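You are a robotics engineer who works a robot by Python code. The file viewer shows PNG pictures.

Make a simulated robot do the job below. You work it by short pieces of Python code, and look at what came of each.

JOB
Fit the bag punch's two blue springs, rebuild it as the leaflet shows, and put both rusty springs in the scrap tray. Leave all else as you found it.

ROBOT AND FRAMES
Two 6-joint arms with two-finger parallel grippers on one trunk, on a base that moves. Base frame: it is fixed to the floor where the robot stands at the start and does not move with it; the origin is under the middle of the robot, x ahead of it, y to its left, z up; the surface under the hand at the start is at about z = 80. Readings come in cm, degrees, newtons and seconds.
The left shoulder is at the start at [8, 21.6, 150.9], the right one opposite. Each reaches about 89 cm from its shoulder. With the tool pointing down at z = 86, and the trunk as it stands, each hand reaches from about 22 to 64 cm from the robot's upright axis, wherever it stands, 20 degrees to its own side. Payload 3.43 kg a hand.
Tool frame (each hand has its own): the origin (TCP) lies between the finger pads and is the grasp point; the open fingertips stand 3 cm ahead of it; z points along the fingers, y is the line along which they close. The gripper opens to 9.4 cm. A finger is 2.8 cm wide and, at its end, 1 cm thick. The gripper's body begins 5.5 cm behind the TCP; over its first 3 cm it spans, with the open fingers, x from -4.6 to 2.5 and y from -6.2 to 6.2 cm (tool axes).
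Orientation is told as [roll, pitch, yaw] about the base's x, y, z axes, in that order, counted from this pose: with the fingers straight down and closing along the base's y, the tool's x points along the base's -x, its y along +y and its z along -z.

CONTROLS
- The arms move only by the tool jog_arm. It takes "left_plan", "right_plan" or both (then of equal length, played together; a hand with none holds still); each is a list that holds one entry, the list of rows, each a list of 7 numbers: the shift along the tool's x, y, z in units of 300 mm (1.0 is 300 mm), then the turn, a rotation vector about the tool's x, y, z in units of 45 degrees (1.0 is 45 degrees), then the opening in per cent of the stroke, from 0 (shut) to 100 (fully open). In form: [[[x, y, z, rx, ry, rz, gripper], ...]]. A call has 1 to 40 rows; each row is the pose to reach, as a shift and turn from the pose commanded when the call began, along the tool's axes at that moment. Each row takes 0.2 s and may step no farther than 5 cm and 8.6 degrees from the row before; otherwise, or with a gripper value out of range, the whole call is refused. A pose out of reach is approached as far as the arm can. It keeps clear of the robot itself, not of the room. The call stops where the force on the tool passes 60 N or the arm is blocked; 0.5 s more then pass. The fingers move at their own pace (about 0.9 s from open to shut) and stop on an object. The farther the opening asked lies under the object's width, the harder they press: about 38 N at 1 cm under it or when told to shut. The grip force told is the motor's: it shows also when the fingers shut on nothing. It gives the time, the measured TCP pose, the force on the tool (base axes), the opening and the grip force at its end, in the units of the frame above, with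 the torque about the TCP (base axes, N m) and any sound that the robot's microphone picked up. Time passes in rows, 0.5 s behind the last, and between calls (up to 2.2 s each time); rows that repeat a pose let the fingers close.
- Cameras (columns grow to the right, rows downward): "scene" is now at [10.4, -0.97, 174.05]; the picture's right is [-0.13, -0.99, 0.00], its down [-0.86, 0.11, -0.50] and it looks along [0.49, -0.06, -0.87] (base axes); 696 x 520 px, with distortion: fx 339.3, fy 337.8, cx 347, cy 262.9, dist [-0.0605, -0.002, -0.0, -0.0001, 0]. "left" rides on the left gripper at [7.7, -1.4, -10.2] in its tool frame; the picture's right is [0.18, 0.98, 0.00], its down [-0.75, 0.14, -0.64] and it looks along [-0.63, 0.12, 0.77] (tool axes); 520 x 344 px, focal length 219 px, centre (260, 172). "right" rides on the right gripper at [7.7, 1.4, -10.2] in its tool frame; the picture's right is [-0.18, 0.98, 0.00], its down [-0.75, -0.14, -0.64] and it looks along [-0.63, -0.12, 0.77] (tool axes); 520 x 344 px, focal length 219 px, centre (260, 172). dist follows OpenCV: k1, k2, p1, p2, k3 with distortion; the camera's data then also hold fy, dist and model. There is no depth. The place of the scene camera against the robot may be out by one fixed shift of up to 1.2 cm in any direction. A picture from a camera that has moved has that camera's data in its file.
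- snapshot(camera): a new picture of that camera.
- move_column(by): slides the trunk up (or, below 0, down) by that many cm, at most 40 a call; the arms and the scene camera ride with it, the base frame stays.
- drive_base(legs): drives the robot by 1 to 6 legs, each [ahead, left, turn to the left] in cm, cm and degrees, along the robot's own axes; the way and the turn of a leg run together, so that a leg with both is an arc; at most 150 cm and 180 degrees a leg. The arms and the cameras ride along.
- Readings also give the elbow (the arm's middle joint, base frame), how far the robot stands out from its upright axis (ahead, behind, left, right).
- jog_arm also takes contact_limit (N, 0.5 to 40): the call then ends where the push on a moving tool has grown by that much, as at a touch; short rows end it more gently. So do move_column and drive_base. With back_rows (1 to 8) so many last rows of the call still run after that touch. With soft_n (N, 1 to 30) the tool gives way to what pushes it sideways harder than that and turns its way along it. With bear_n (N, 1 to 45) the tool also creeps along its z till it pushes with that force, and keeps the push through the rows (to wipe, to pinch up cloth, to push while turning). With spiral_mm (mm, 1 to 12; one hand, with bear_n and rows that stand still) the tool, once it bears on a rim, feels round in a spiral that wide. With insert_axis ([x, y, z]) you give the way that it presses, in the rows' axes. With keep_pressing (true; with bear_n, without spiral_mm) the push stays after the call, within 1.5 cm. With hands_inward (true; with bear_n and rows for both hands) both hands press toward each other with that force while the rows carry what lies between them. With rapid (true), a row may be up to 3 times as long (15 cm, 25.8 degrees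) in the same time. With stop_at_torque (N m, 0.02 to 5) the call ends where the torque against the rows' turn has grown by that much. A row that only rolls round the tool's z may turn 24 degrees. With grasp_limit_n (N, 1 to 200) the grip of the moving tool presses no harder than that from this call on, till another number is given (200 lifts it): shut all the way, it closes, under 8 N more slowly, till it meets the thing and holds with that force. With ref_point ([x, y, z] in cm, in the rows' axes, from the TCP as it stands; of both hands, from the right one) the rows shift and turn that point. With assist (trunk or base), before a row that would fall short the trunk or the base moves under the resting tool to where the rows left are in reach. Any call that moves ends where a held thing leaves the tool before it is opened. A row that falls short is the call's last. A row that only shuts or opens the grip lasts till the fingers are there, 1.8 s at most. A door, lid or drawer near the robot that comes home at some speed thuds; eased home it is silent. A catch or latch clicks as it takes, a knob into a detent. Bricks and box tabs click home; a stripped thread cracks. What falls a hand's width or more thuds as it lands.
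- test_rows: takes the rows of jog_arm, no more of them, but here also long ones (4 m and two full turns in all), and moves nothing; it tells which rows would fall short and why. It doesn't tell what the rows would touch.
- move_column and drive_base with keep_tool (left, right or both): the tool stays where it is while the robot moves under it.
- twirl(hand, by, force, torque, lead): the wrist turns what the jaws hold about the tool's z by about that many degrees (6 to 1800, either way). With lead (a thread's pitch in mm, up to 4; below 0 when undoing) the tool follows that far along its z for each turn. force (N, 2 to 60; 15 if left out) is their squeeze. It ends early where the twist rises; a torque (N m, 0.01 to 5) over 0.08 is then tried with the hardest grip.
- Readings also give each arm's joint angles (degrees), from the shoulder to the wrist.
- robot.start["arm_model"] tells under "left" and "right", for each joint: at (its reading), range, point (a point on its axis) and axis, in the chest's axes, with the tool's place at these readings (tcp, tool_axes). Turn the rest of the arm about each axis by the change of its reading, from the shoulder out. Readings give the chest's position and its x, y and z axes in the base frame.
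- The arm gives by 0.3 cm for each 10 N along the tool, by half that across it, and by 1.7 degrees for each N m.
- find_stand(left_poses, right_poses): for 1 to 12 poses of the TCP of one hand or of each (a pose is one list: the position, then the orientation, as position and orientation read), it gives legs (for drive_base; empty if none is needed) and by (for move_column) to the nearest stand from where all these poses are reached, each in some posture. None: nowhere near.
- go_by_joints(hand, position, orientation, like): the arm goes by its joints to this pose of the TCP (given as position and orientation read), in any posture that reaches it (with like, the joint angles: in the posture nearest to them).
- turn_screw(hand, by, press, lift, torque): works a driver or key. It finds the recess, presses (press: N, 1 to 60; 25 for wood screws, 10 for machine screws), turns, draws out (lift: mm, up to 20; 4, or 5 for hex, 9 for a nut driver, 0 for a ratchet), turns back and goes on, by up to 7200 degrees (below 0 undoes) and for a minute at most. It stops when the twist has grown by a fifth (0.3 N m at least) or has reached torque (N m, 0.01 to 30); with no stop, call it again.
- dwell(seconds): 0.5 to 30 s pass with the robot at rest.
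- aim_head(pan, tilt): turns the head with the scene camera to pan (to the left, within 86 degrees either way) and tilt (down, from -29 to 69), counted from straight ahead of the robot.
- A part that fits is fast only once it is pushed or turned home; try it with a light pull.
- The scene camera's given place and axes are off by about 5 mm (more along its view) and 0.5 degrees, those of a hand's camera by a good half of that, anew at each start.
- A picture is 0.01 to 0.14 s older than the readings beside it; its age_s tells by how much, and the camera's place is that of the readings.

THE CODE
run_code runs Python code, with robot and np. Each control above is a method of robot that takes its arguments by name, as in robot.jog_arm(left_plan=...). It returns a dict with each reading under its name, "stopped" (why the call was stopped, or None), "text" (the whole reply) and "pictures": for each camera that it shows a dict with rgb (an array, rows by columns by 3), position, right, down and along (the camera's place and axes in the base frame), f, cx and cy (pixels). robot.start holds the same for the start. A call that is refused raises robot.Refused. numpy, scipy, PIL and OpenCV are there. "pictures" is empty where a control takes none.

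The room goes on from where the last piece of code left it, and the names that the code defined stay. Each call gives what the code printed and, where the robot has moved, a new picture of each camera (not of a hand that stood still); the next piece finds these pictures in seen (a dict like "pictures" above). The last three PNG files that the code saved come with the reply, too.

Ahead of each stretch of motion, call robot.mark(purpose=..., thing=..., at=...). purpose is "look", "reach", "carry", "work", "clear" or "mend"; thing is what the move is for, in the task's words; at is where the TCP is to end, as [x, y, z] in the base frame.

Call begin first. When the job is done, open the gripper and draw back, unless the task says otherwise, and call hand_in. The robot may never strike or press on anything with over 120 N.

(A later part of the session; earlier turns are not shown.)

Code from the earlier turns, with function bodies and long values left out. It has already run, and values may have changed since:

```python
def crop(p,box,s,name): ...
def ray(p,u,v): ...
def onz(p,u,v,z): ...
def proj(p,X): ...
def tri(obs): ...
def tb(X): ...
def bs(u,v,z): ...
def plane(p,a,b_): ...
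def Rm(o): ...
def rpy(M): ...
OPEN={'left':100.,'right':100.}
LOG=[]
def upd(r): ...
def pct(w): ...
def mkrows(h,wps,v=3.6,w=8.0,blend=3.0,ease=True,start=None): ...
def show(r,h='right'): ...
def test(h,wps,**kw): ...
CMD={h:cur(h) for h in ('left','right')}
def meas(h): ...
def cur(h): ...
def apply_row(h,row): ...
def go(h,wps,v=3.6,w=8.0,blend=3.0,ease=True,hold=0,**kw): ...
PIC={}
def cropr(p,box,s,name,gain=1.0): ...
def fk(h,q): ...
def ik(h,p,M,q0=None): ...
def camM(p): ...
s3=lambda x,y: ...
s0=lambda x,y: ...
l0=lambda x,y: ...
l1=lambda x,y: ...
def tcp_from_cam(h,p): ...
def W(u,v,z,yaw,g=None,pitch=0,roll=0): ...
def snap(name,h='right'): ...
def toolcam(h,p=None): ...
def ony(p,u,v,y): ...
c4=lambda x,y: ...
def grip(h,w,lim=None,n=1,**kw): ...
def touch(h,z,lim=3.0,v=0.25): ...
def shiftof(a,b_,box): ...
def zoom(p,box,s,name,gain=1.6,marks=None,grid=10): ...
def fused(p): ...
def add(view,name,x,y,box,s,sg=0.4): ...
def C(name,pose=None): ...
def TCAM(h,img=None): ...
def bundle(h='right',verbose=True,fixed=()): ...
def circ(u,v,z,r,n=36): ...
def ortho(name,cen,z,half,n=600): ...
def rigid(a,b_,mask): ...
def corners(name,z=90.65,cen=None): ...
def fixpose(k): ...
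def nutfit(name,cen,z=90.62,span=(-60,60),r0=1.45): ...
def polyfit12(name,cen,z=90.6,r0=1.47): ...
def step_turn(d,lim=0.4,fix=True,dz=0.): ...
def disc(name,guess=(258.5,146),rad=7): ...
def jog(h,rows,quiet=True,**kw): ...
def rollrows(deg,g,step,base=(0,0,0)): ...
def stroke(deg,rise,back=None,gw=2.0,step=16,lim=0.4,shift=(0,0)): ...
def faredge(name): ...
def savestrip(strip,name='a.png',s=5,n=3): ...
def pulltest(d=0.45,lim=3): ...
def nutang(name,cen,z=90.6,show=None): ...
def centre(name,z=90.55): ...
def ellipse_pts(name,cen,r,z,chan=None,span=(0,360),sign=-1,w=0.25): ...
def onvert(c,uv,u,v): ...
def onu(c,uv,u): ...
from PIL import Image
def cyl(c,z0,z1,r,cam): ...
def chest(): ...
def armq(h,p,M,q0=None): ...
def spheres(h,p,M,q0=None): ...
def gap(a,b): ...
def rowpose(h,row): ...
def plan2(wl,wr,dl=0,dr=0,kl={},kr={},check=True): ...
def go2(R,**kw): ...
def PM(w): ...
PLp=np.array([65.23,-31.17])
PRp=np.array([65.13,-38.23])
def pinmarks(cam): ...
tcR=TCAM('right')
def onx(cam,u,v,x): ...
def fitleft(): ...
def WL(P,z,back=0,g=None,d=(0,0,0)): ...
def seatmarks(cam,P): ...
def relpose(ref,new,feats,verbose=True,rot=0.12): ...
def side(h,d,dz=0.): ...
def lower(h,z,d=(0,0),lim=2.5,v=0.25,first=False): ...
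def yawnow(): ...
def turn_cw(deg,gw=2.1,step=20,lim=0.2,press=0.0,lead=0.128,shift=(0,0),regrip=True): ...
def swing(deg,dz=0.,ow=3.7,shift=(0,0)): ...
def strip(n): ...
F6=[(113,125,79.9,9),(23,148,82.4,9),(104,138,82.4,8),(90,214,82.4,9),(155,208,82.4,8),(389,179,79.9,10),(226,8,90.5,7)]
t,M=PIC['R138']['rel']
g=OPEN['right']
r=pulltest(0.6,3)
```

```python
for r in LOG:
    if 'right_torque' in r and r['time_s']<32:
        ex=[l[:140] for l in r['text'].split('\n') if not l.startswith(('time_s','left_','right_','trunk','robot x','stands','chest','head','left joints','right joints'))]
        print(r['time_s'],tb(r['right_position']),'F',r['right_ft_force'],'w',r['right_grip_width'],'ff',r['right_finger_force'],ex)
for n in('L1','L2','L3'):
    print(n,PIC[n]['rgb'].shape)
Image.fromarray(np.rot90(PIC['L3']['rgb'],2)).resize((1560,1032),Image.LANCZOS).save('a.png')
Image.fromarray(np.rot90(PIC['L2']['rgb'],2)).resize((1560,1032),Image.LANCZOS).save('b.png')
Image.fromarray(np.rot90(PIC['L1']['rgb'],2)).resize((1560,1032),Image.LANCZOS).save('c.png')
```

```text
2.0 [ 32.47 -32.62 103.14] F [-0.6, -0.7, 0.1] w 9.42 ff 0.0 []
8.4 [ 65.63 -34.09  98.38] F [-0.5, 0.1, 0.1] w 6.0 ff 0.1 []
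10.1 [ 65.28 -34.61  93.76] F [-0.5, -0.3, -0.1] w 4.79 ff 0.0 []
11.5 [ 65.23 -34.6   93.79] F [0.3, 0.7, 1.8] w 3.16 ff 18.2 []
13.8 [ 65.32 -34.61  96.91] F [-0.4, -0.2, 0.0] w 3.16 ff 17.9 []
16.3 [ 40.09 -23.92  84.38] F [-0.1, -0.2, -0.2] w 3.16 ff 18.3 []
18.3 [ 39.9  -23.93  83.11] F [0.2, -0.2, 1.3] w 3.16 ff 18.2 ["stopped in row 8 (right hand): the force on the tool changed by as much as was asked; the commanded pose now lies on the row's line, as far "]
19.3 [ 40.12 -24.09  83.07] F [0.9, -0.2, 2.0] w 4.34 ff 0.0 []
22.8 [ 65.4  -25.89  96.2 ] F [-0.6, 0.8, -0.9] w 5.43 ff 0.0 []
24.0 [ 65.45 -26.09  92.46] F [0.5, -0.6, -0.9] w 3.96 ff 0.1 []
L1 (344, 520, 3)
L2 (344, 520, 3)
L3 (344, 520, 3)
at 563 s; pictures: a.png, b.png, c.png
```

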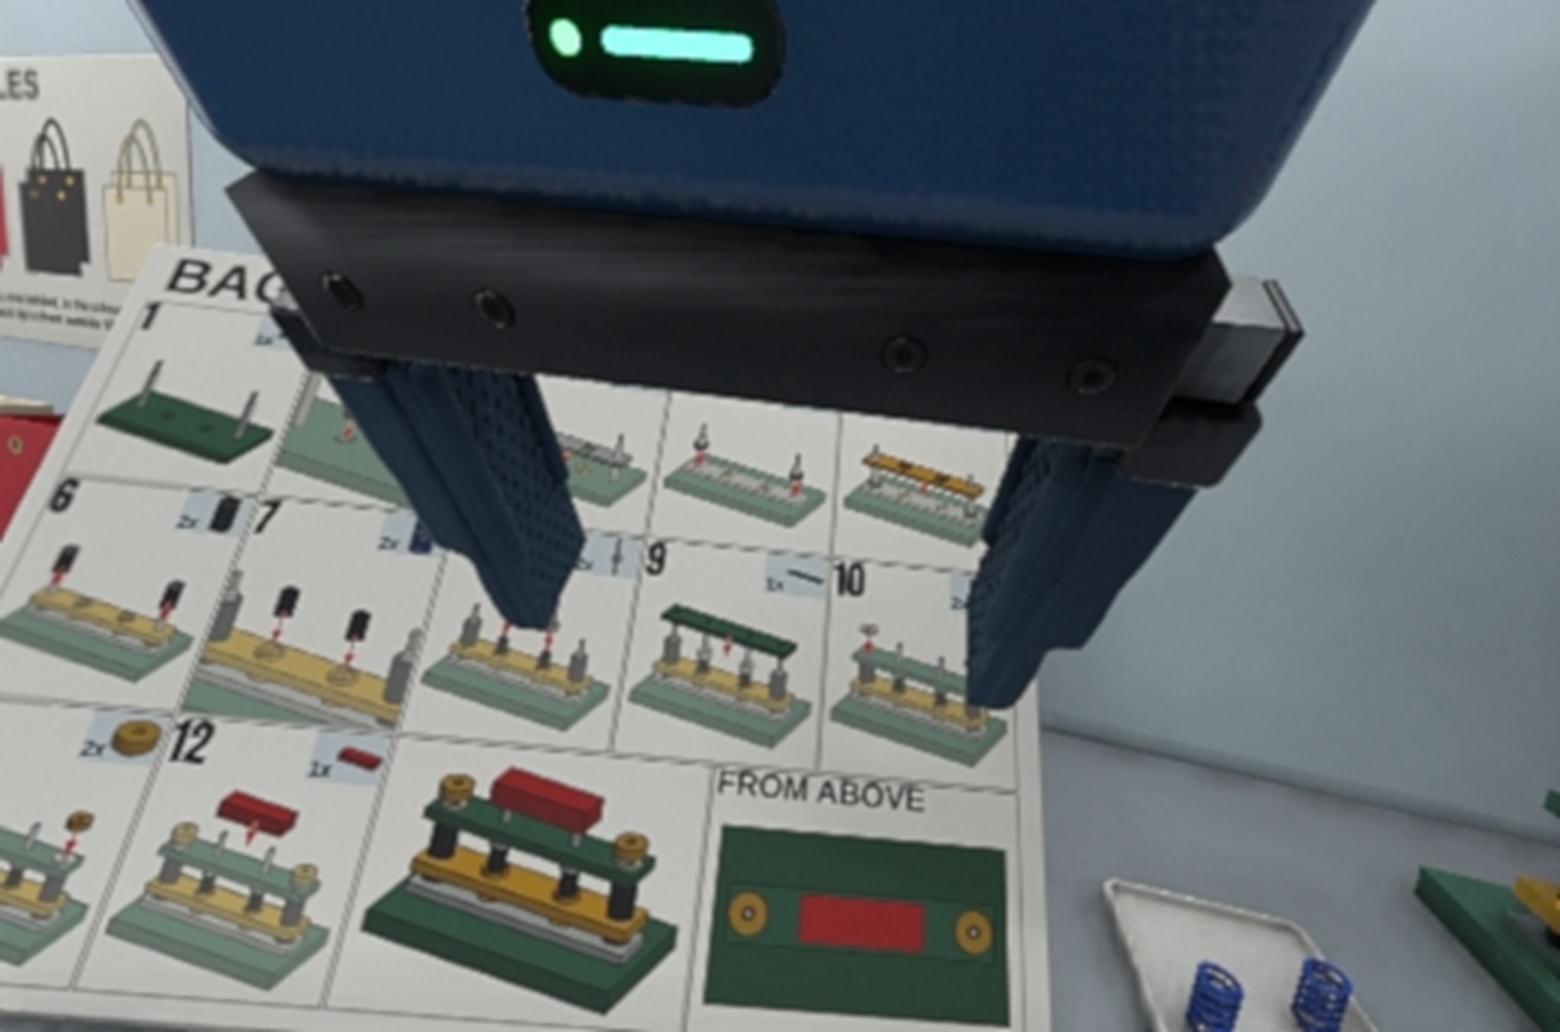

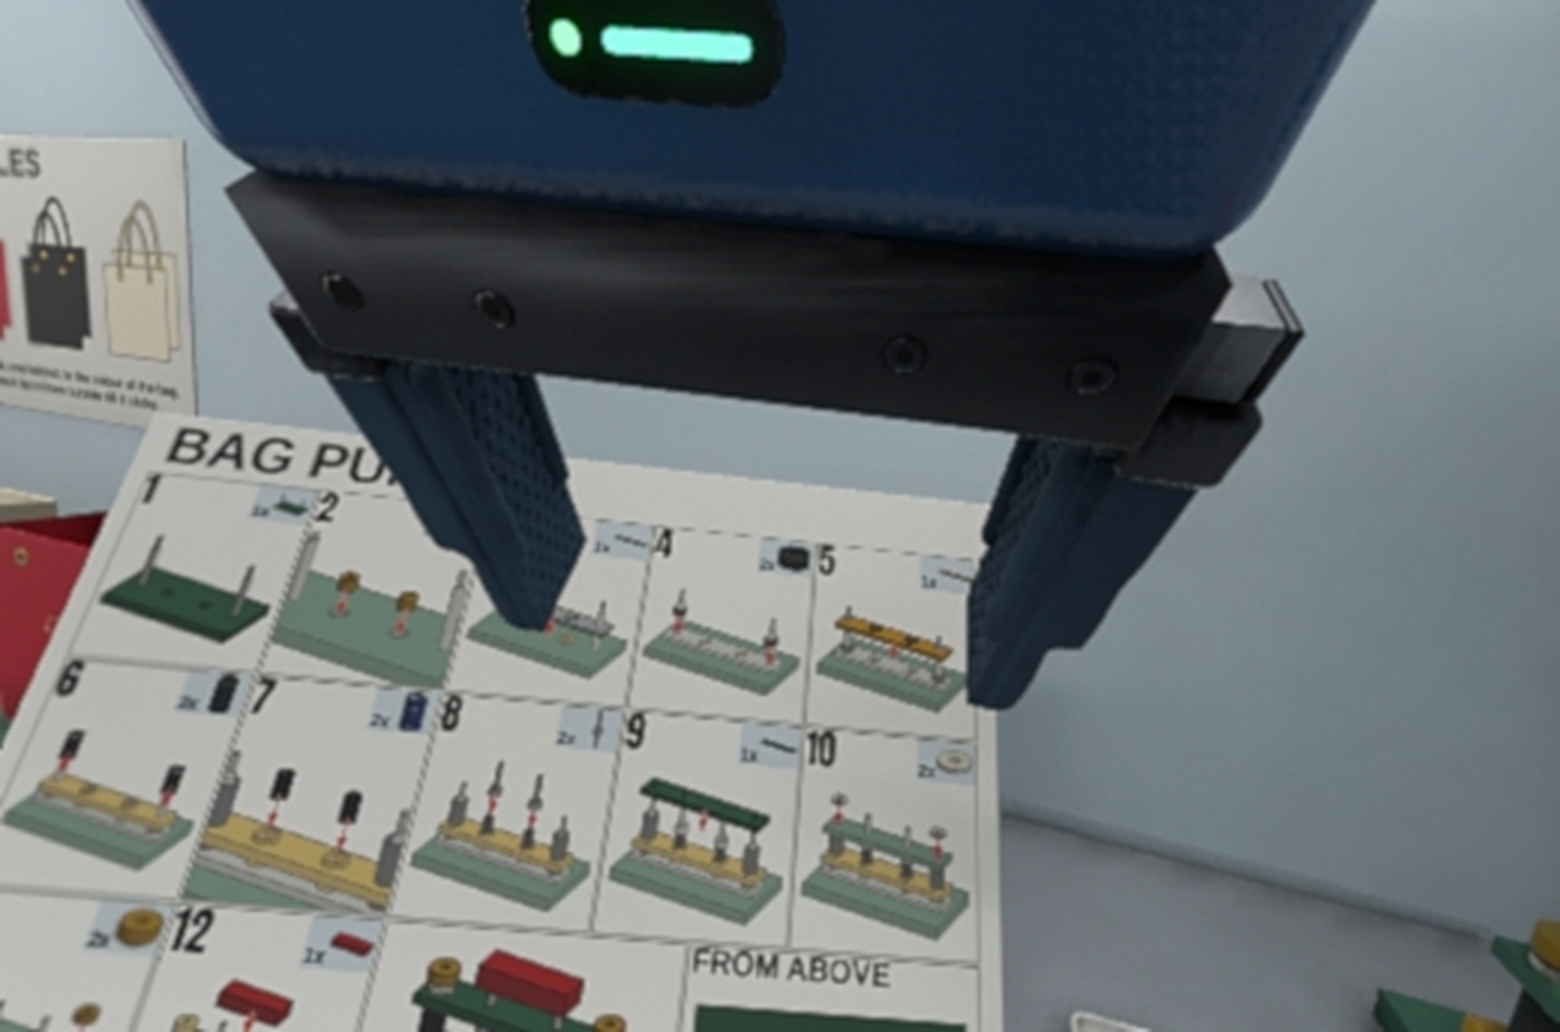

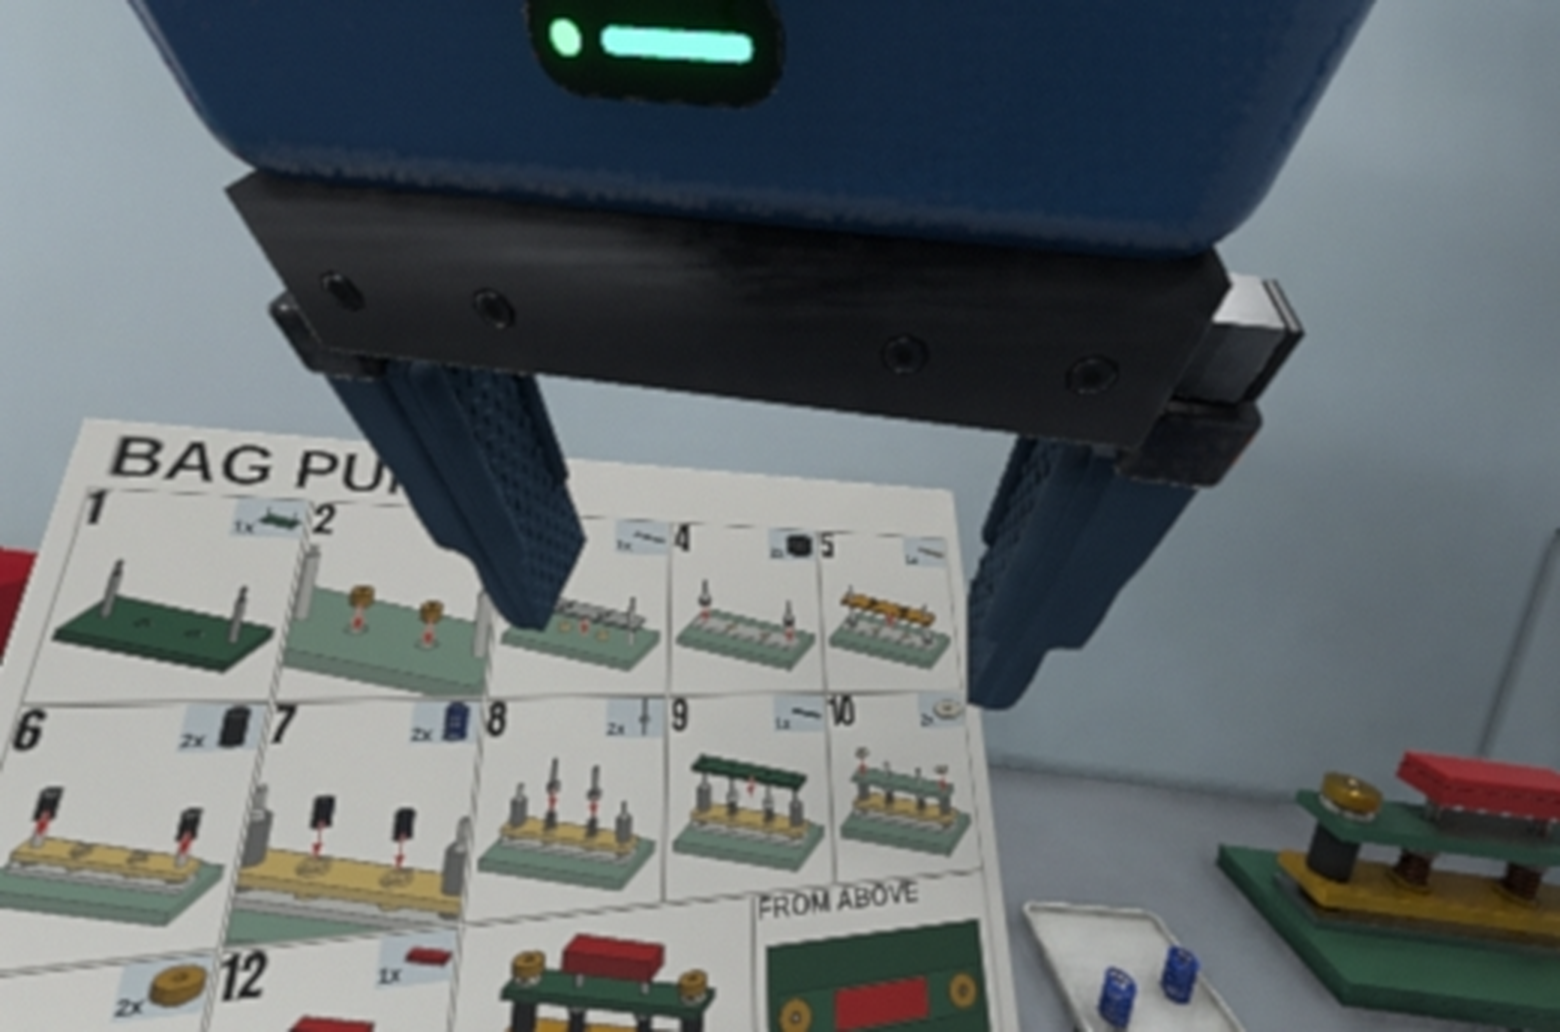

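```python
from scipy.ndimage import map_coordinates,gaussian_filter1d
def edge(name,p0,p1,f,n=24,R=4):
    im=f(PIC[name]['rgb'].astype(float));pts=[]
    for t in np.linspace(0,1,n):
        x,y=np.array(p0)*(1-t)+np.array(p1)*t;y=round(y);xs=x+np.arange(-R,R+.01,.1)
        pr=map_coordinates(im,[xs*0+y,xs],order=3);g=np.abs(np.gradient(gaussian_filter1d(pr,6)));g[:5]=0;g[-5:]=0
        i=g.argmax();w=np.clip(g[max(i-12,0):i+13]-0.5*g[i],0,None);pts.append(((xs[max(i-12,0):i+13]*w).sum()/w.sum(),y))
    pts=np.array(pts);c=np.polyfit(pts[:,1],pts[:,0],1);res=pts[:,0]-np.polyval(c,pts[:,1]);k=np.abs(res)<max(2*res.std(),.1);c=np.polyfit(pts[k,1],pts[k,0],1)
    return c,res[k].std()
def zfromwidth(cl,cr,rows,Wd):
    def wd(z):
        L=np.array([onz(tcR,np.polyval(cl,y),y,z) for y in rows]);Rr=np.array([onz(tcR,np.polyval(cr,y-10),y-10,z) for y in rows])
        a=np.polyfit(L[:,0],L[:,1],1);return np.mean(Rr[:,1]-np.polyval(a,Rr[:,0]))
    w0,w1=wd(0.),wd(5.);return 5*(Wd-w0)/(w1-w0)
red=lambda a:(a[...,0]-a[...,1])/(a.sum(2)+1)
lum=lambda a:np.sqrt(a.sum(2))
G={'R5':None,'R6':((213.3,90),(221.5,116),(273,78),(277.8,106),(199.3,10),(212.5,56),(271,8),(276,50)),
   'R140':((213.7,85),(223,116),(272,73),(277.3,106),(201,10),(214,56),(270.3,8),(275.5,50))}
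G['R5']=G['R6'];G['R139']=G['R140']
for n in('R5','R6','R139','R140'):
    g=G[n];hl,s1=edge(n,g[0],g[1],red);hr,s2=edge(n,g[2],g[3],red);pl,s3=edge(n,g[4],g[5],lum,R=3);pr,s4=edge(n,g[6],g[7],lum,R=3)
    zh=zfromwidth(hl,hr,np.arange(92,116,4),3.15);zp=zfromwidth(pl,pr,np.arange(20,56,4),4.0)
    print(n,'handle z_tool',round(zh,3),'plate z_tool',round(zp,3),'diff',round(zp-zh,3),np.round([s1,s2,s3,s4],2),np.polyval(pl,30),np.polyval(pr,30))
zoom(PIC['R6'],(185,0,300,120),8,'a.png',gain=1.3,grid=10)
zoom(PIC['R140'],(185,0,300,120),8,'b.png',gain=1.3,grid=10)
```

```text
R5 handle z_tool 1.203 plate z_tool 5.254 diff 4.05 [0.05 0.46 0.32 0.08] 205.65436600040695 273.2734516579994
R6 handle z_tool 1.165 plate z_tool 5.296 diff 4.131 [0.06 0.41 0.47 0.07] 206.04119525509566 273.55734303026856
R139 handle z_tool 1.684 plate z_tool 5.749 diff 4.064 [0.04 0.32 0.46 0.07] 207.5025673225826 273.01668368353444
R140 handle z_tool 1.685 plate z_tool 5.747 diff 4.062 [0.04 0.42 0.31 0.11] 208.6118457543347 274.0393577583416
at 563 s; pictures: a.png, b.png
```

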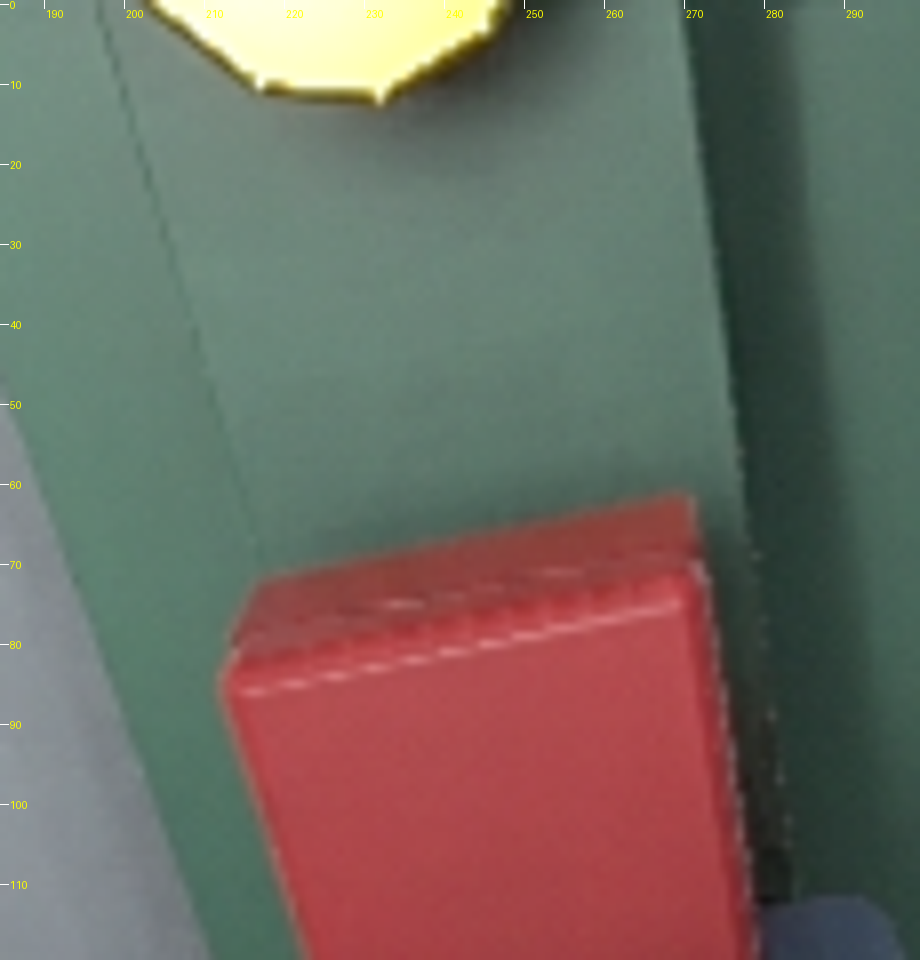

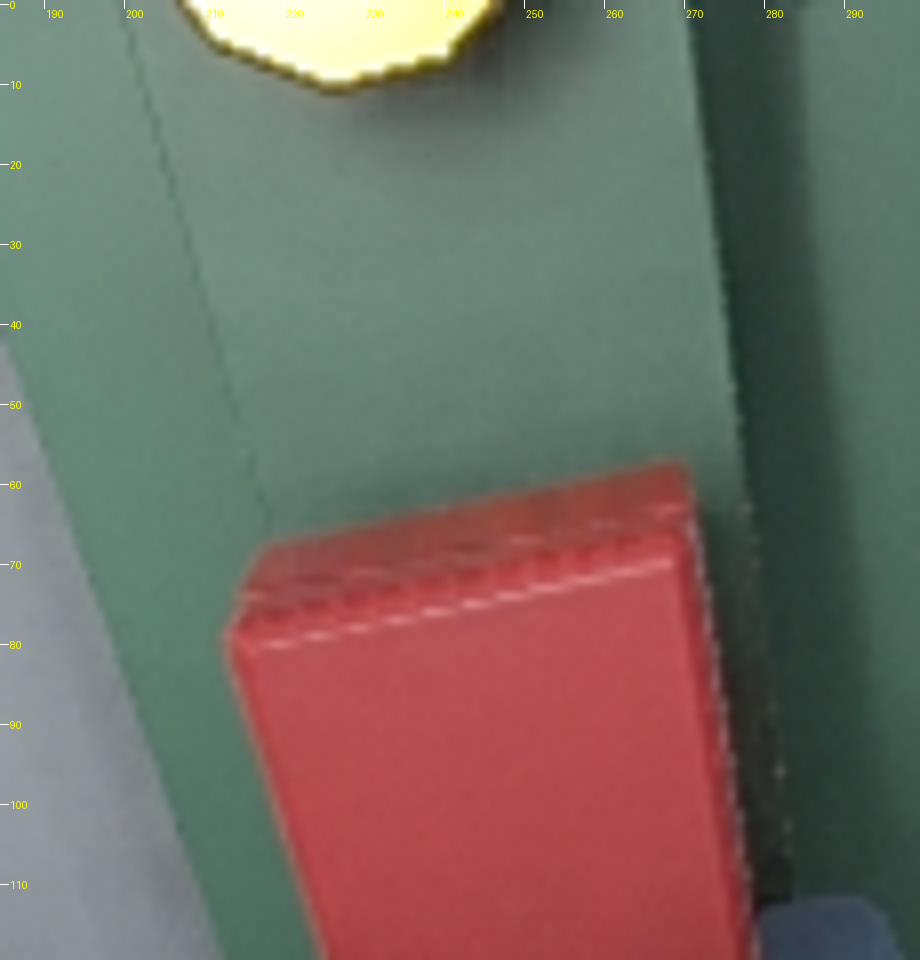

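```python
import inspect
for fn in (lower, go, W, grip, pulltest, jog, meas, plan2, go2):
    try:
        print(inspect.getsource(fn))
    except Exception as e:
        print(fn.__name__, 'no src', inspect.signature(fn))
print(tb(CMD['right'][0]) if isinstance(CMD['right'],(tuple,list)) else CMD['right'], OPEN)
p=snap('R141'); s=snap('S141','scene')
```

```text
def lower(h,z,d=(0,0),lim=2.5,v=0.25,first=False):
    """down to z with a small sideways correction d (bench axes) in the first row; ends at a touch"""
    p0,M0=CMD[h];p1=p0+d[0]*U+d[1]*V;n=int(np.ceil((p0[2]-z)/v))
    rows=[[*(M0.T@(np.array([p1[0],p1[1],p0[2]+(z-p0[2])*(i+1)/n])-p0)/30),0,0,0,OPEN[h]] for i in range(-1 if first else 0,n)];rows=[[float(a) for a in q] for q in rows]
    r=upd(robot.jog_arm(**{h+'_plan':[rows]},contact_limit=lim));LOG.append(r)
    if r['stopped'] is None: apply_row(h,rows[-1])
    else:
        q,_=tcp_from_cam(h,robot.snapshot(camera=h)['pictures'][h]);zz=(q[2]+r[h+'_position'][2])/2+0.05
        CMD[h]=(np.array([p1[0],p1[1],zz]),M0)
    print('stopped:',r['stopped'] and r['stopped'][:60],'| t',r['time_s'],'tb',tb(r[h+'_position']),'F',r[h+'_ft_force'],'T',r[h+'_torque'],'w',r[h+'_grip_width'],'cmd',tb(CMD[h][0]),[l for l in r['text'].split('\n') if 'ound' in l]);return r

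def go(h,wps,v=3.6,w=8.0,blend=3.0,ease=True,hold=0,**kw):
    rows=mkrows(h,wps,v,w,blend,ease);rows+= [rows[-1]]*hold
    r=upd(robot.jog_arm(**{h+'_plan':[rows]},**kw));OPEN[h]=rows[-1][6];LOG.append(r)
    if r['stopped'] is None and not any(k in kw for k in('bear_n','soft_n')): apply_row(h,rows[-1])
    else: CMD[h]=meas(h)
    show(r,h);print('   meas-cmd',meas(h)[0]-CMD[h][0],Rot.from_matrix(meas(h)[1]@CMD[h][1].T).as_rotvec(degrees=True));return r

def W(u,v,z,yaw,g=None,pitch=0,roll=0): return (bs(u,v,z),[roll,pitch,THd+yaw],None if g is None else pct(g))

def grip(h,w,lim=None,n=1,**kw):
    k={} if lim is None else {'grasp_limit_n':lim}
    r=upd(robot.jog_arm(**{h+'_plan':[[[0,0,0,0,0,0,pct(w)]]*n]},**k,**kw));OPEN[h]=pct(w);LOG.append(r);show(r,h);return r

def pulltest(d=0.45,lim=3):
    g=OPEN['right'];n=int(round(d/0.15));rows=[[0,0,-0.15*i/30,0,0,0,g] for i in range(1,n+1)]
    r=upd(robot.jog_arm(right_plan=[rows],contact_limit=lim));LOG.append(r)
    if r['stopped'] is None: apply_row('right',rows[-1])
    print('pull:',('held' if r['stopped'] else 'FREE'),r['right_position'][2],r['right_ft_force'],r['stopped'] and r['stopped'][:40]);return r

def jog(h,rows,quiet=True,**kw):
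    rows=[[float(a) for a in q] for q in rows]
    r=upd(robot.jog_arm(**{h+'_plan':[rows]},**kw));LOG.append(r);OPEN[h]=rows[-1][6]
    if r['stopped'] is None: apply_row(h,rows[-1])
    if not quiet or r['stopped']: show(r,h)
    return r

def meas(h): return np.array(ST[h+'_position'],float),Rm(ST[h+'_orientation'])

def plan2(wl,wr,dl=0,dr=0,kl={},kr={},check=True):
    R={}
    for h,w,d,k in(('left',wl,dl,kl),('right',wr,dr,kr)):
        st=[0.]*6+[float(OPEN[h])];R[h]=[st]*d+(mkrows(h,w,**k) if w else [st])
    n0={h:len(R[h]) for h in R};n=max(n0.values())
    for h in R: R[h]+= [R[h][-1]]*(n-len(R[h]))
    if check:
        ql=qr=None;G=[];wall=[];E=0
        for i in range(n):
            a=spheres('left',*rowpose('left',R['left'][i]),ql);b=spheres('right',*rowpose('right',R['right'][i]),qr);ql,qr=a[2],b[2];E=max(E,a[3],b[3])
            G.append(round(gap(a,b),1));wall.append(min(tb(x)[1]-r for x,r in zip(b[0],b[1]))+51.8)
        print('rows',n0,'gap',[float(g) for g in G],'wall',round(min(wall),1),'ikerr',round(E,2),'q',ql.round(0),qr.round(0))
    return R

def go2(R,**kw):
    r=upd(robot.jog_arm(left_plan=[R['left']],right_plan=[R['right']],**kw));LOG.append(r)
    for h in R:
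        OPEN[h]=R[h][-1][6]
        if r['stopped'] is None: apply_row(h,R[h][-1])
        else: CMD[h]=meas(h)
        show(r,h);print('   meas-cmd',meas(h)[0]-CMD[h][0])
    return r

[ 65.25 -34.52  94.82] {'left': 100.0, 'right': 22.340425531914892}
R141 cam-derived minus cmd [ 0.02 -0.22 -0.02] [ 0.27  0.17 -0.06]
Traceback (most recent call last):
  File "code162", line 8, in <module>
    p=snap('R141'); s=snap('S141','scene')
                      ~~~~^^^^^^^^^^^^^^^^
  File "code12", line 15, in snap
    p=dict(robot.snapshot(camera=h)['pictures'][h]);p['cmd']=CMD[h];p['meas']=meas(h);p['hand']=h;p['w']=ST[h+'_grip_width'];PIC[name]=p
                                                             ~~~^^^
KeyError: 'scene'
at 563 s; pictures: none, as the robot has not moved
```

```python
from PIL import Image
s=robot.snapshot(camera='scene')['pictures']['scene']
Image.fromarray(s['rgb']).resize((1392,1040),Image.LANCZOS).save('scene_now.png')
Image.fromarray(PIC['R141']['rgb']).resize((1560,1032),Image.LANCZOS).save('r141.png')
print([k for k in PIC.keys() if not k.startswith('R')])
import glob; print(sorted(glob.glob('*.png'))[:200])
```

```text
['L1', 'S1', 'L2', 'L3', 'S3', 'L65', 'L66', 'L67', 'L68', 'L69', 'L78', 'L79', 'L80', 'L81', 'L82', 'L83', 'L84', 'L94', 'L95', 'L96']
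['a.png', 'b.png', 'c.png', 'r141.png', 'sc.png', 'scene_now.png']
at 563 s; pictures: scene_now.png, r141.png
```

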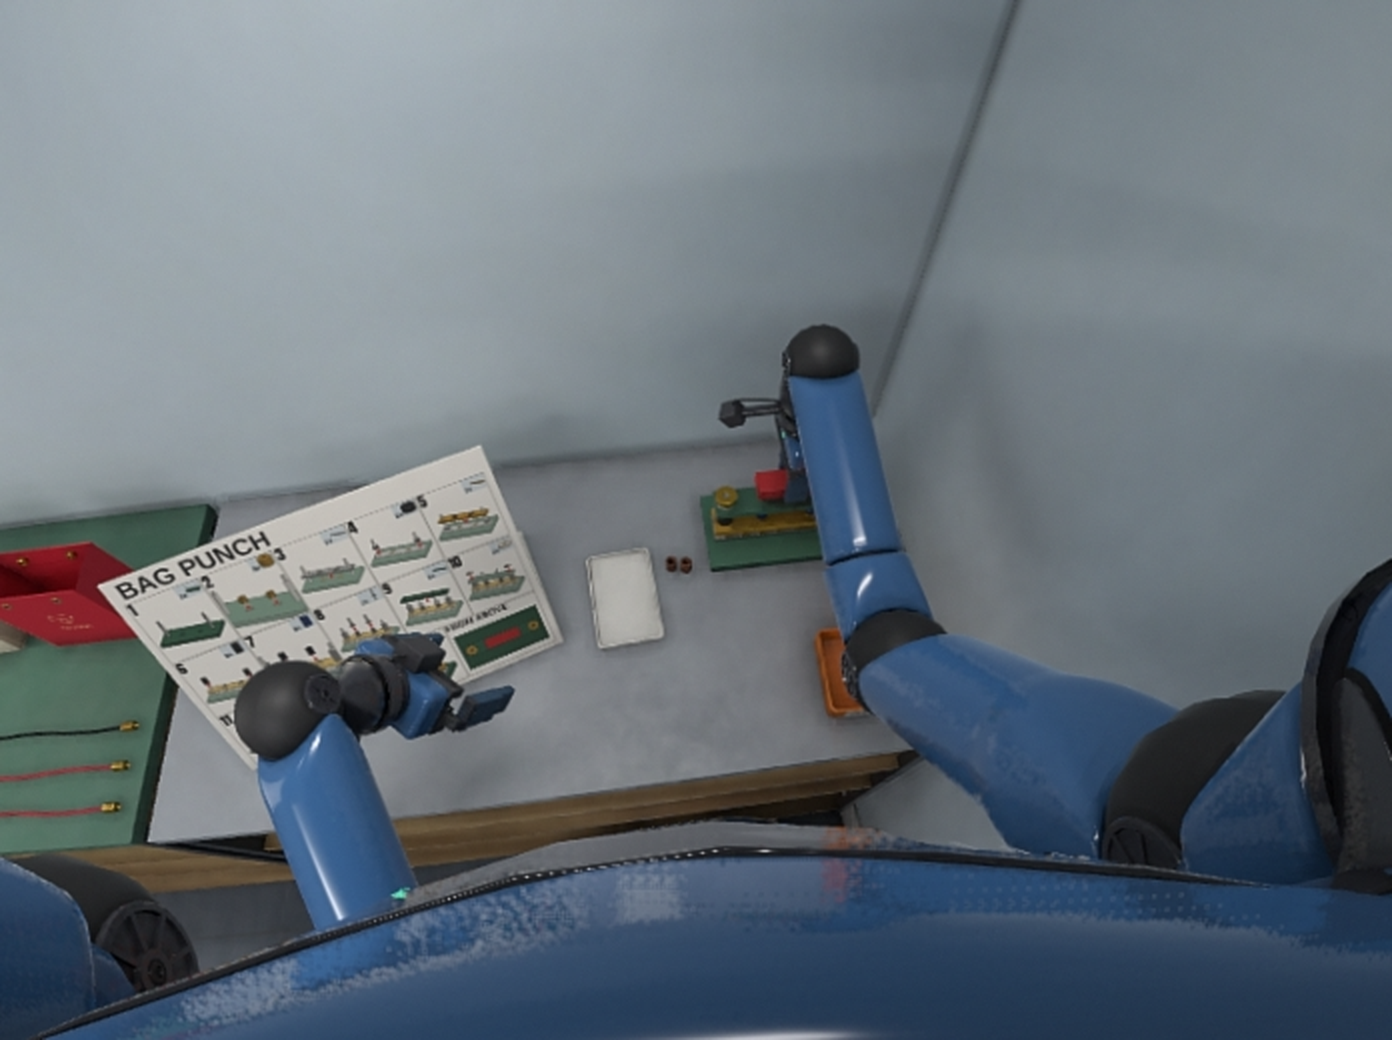

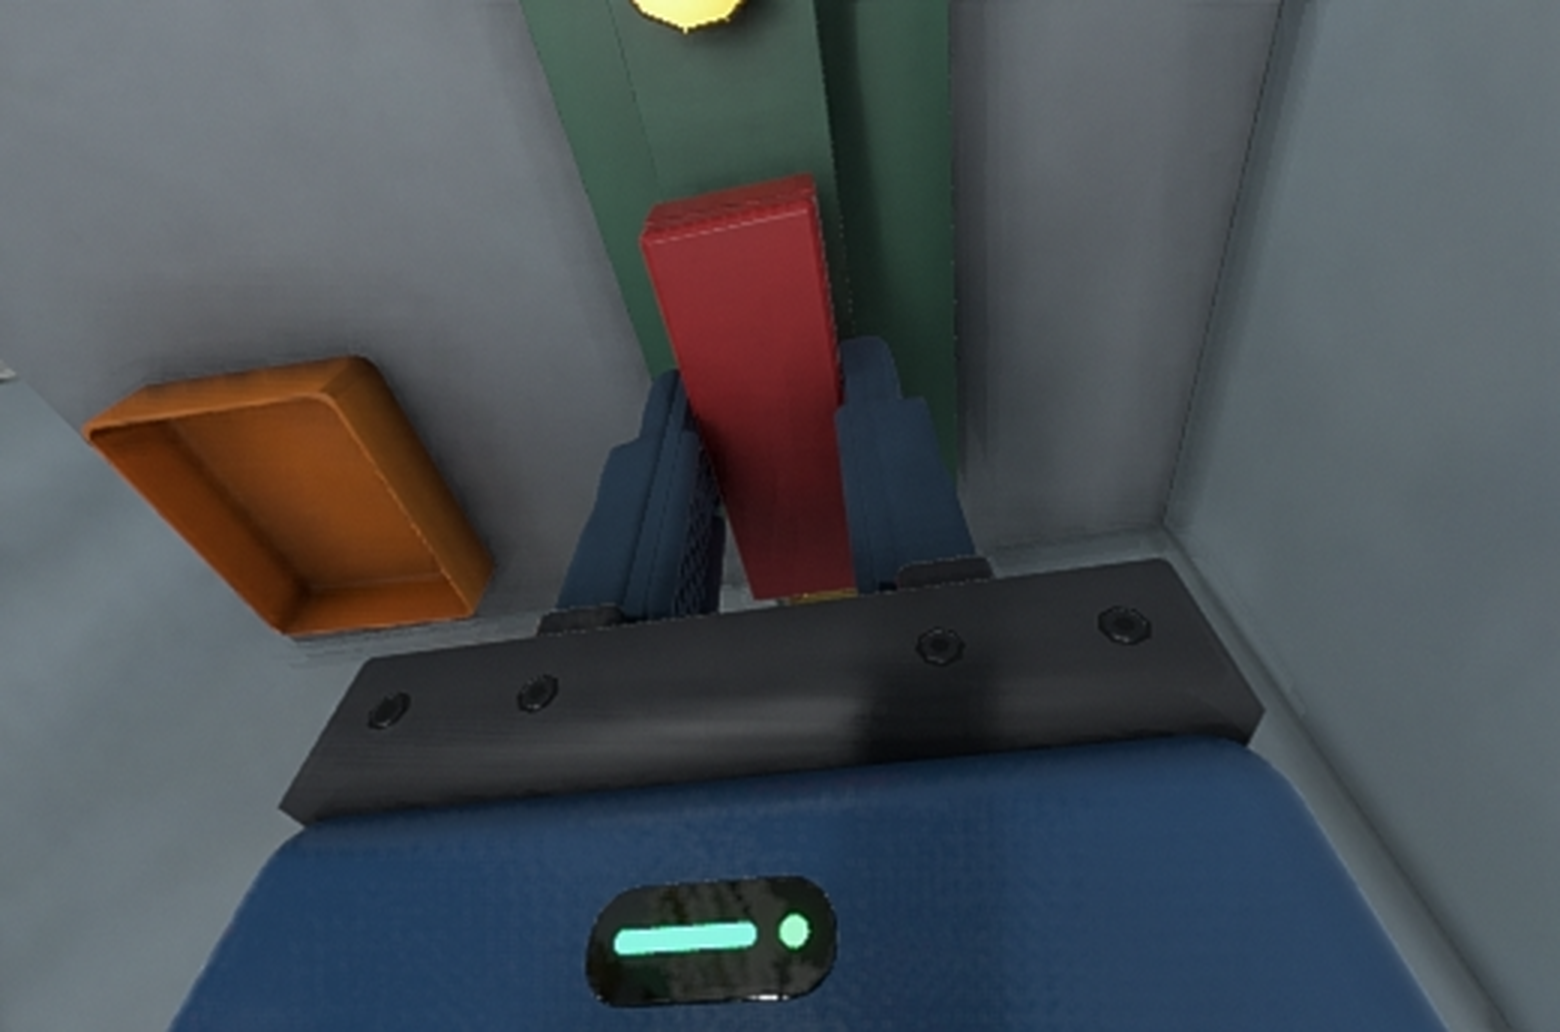

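```python
ims=[Image.fromarray(PIC[k]['rgb']).resize((1560,1032),Image.LANCZOS) for k in ('L1','L2','L3')]
for i,im in enumerate(ims): im.save(f'l{i}.png')
print([ (k,PIC[k]['rgb'].shape) for k in ('L1','L2','L3','S1','S3')])
```

```text
[('L1', (344, 520, 3)), ('L2', (344, 520, 3)), ('L3', (344, 520, 3)), ('S1', (520, 696, 3)), ('S3', (520, 696, 3))]
at 563 s; pictures: l0.png, l1.png, l2.png
```

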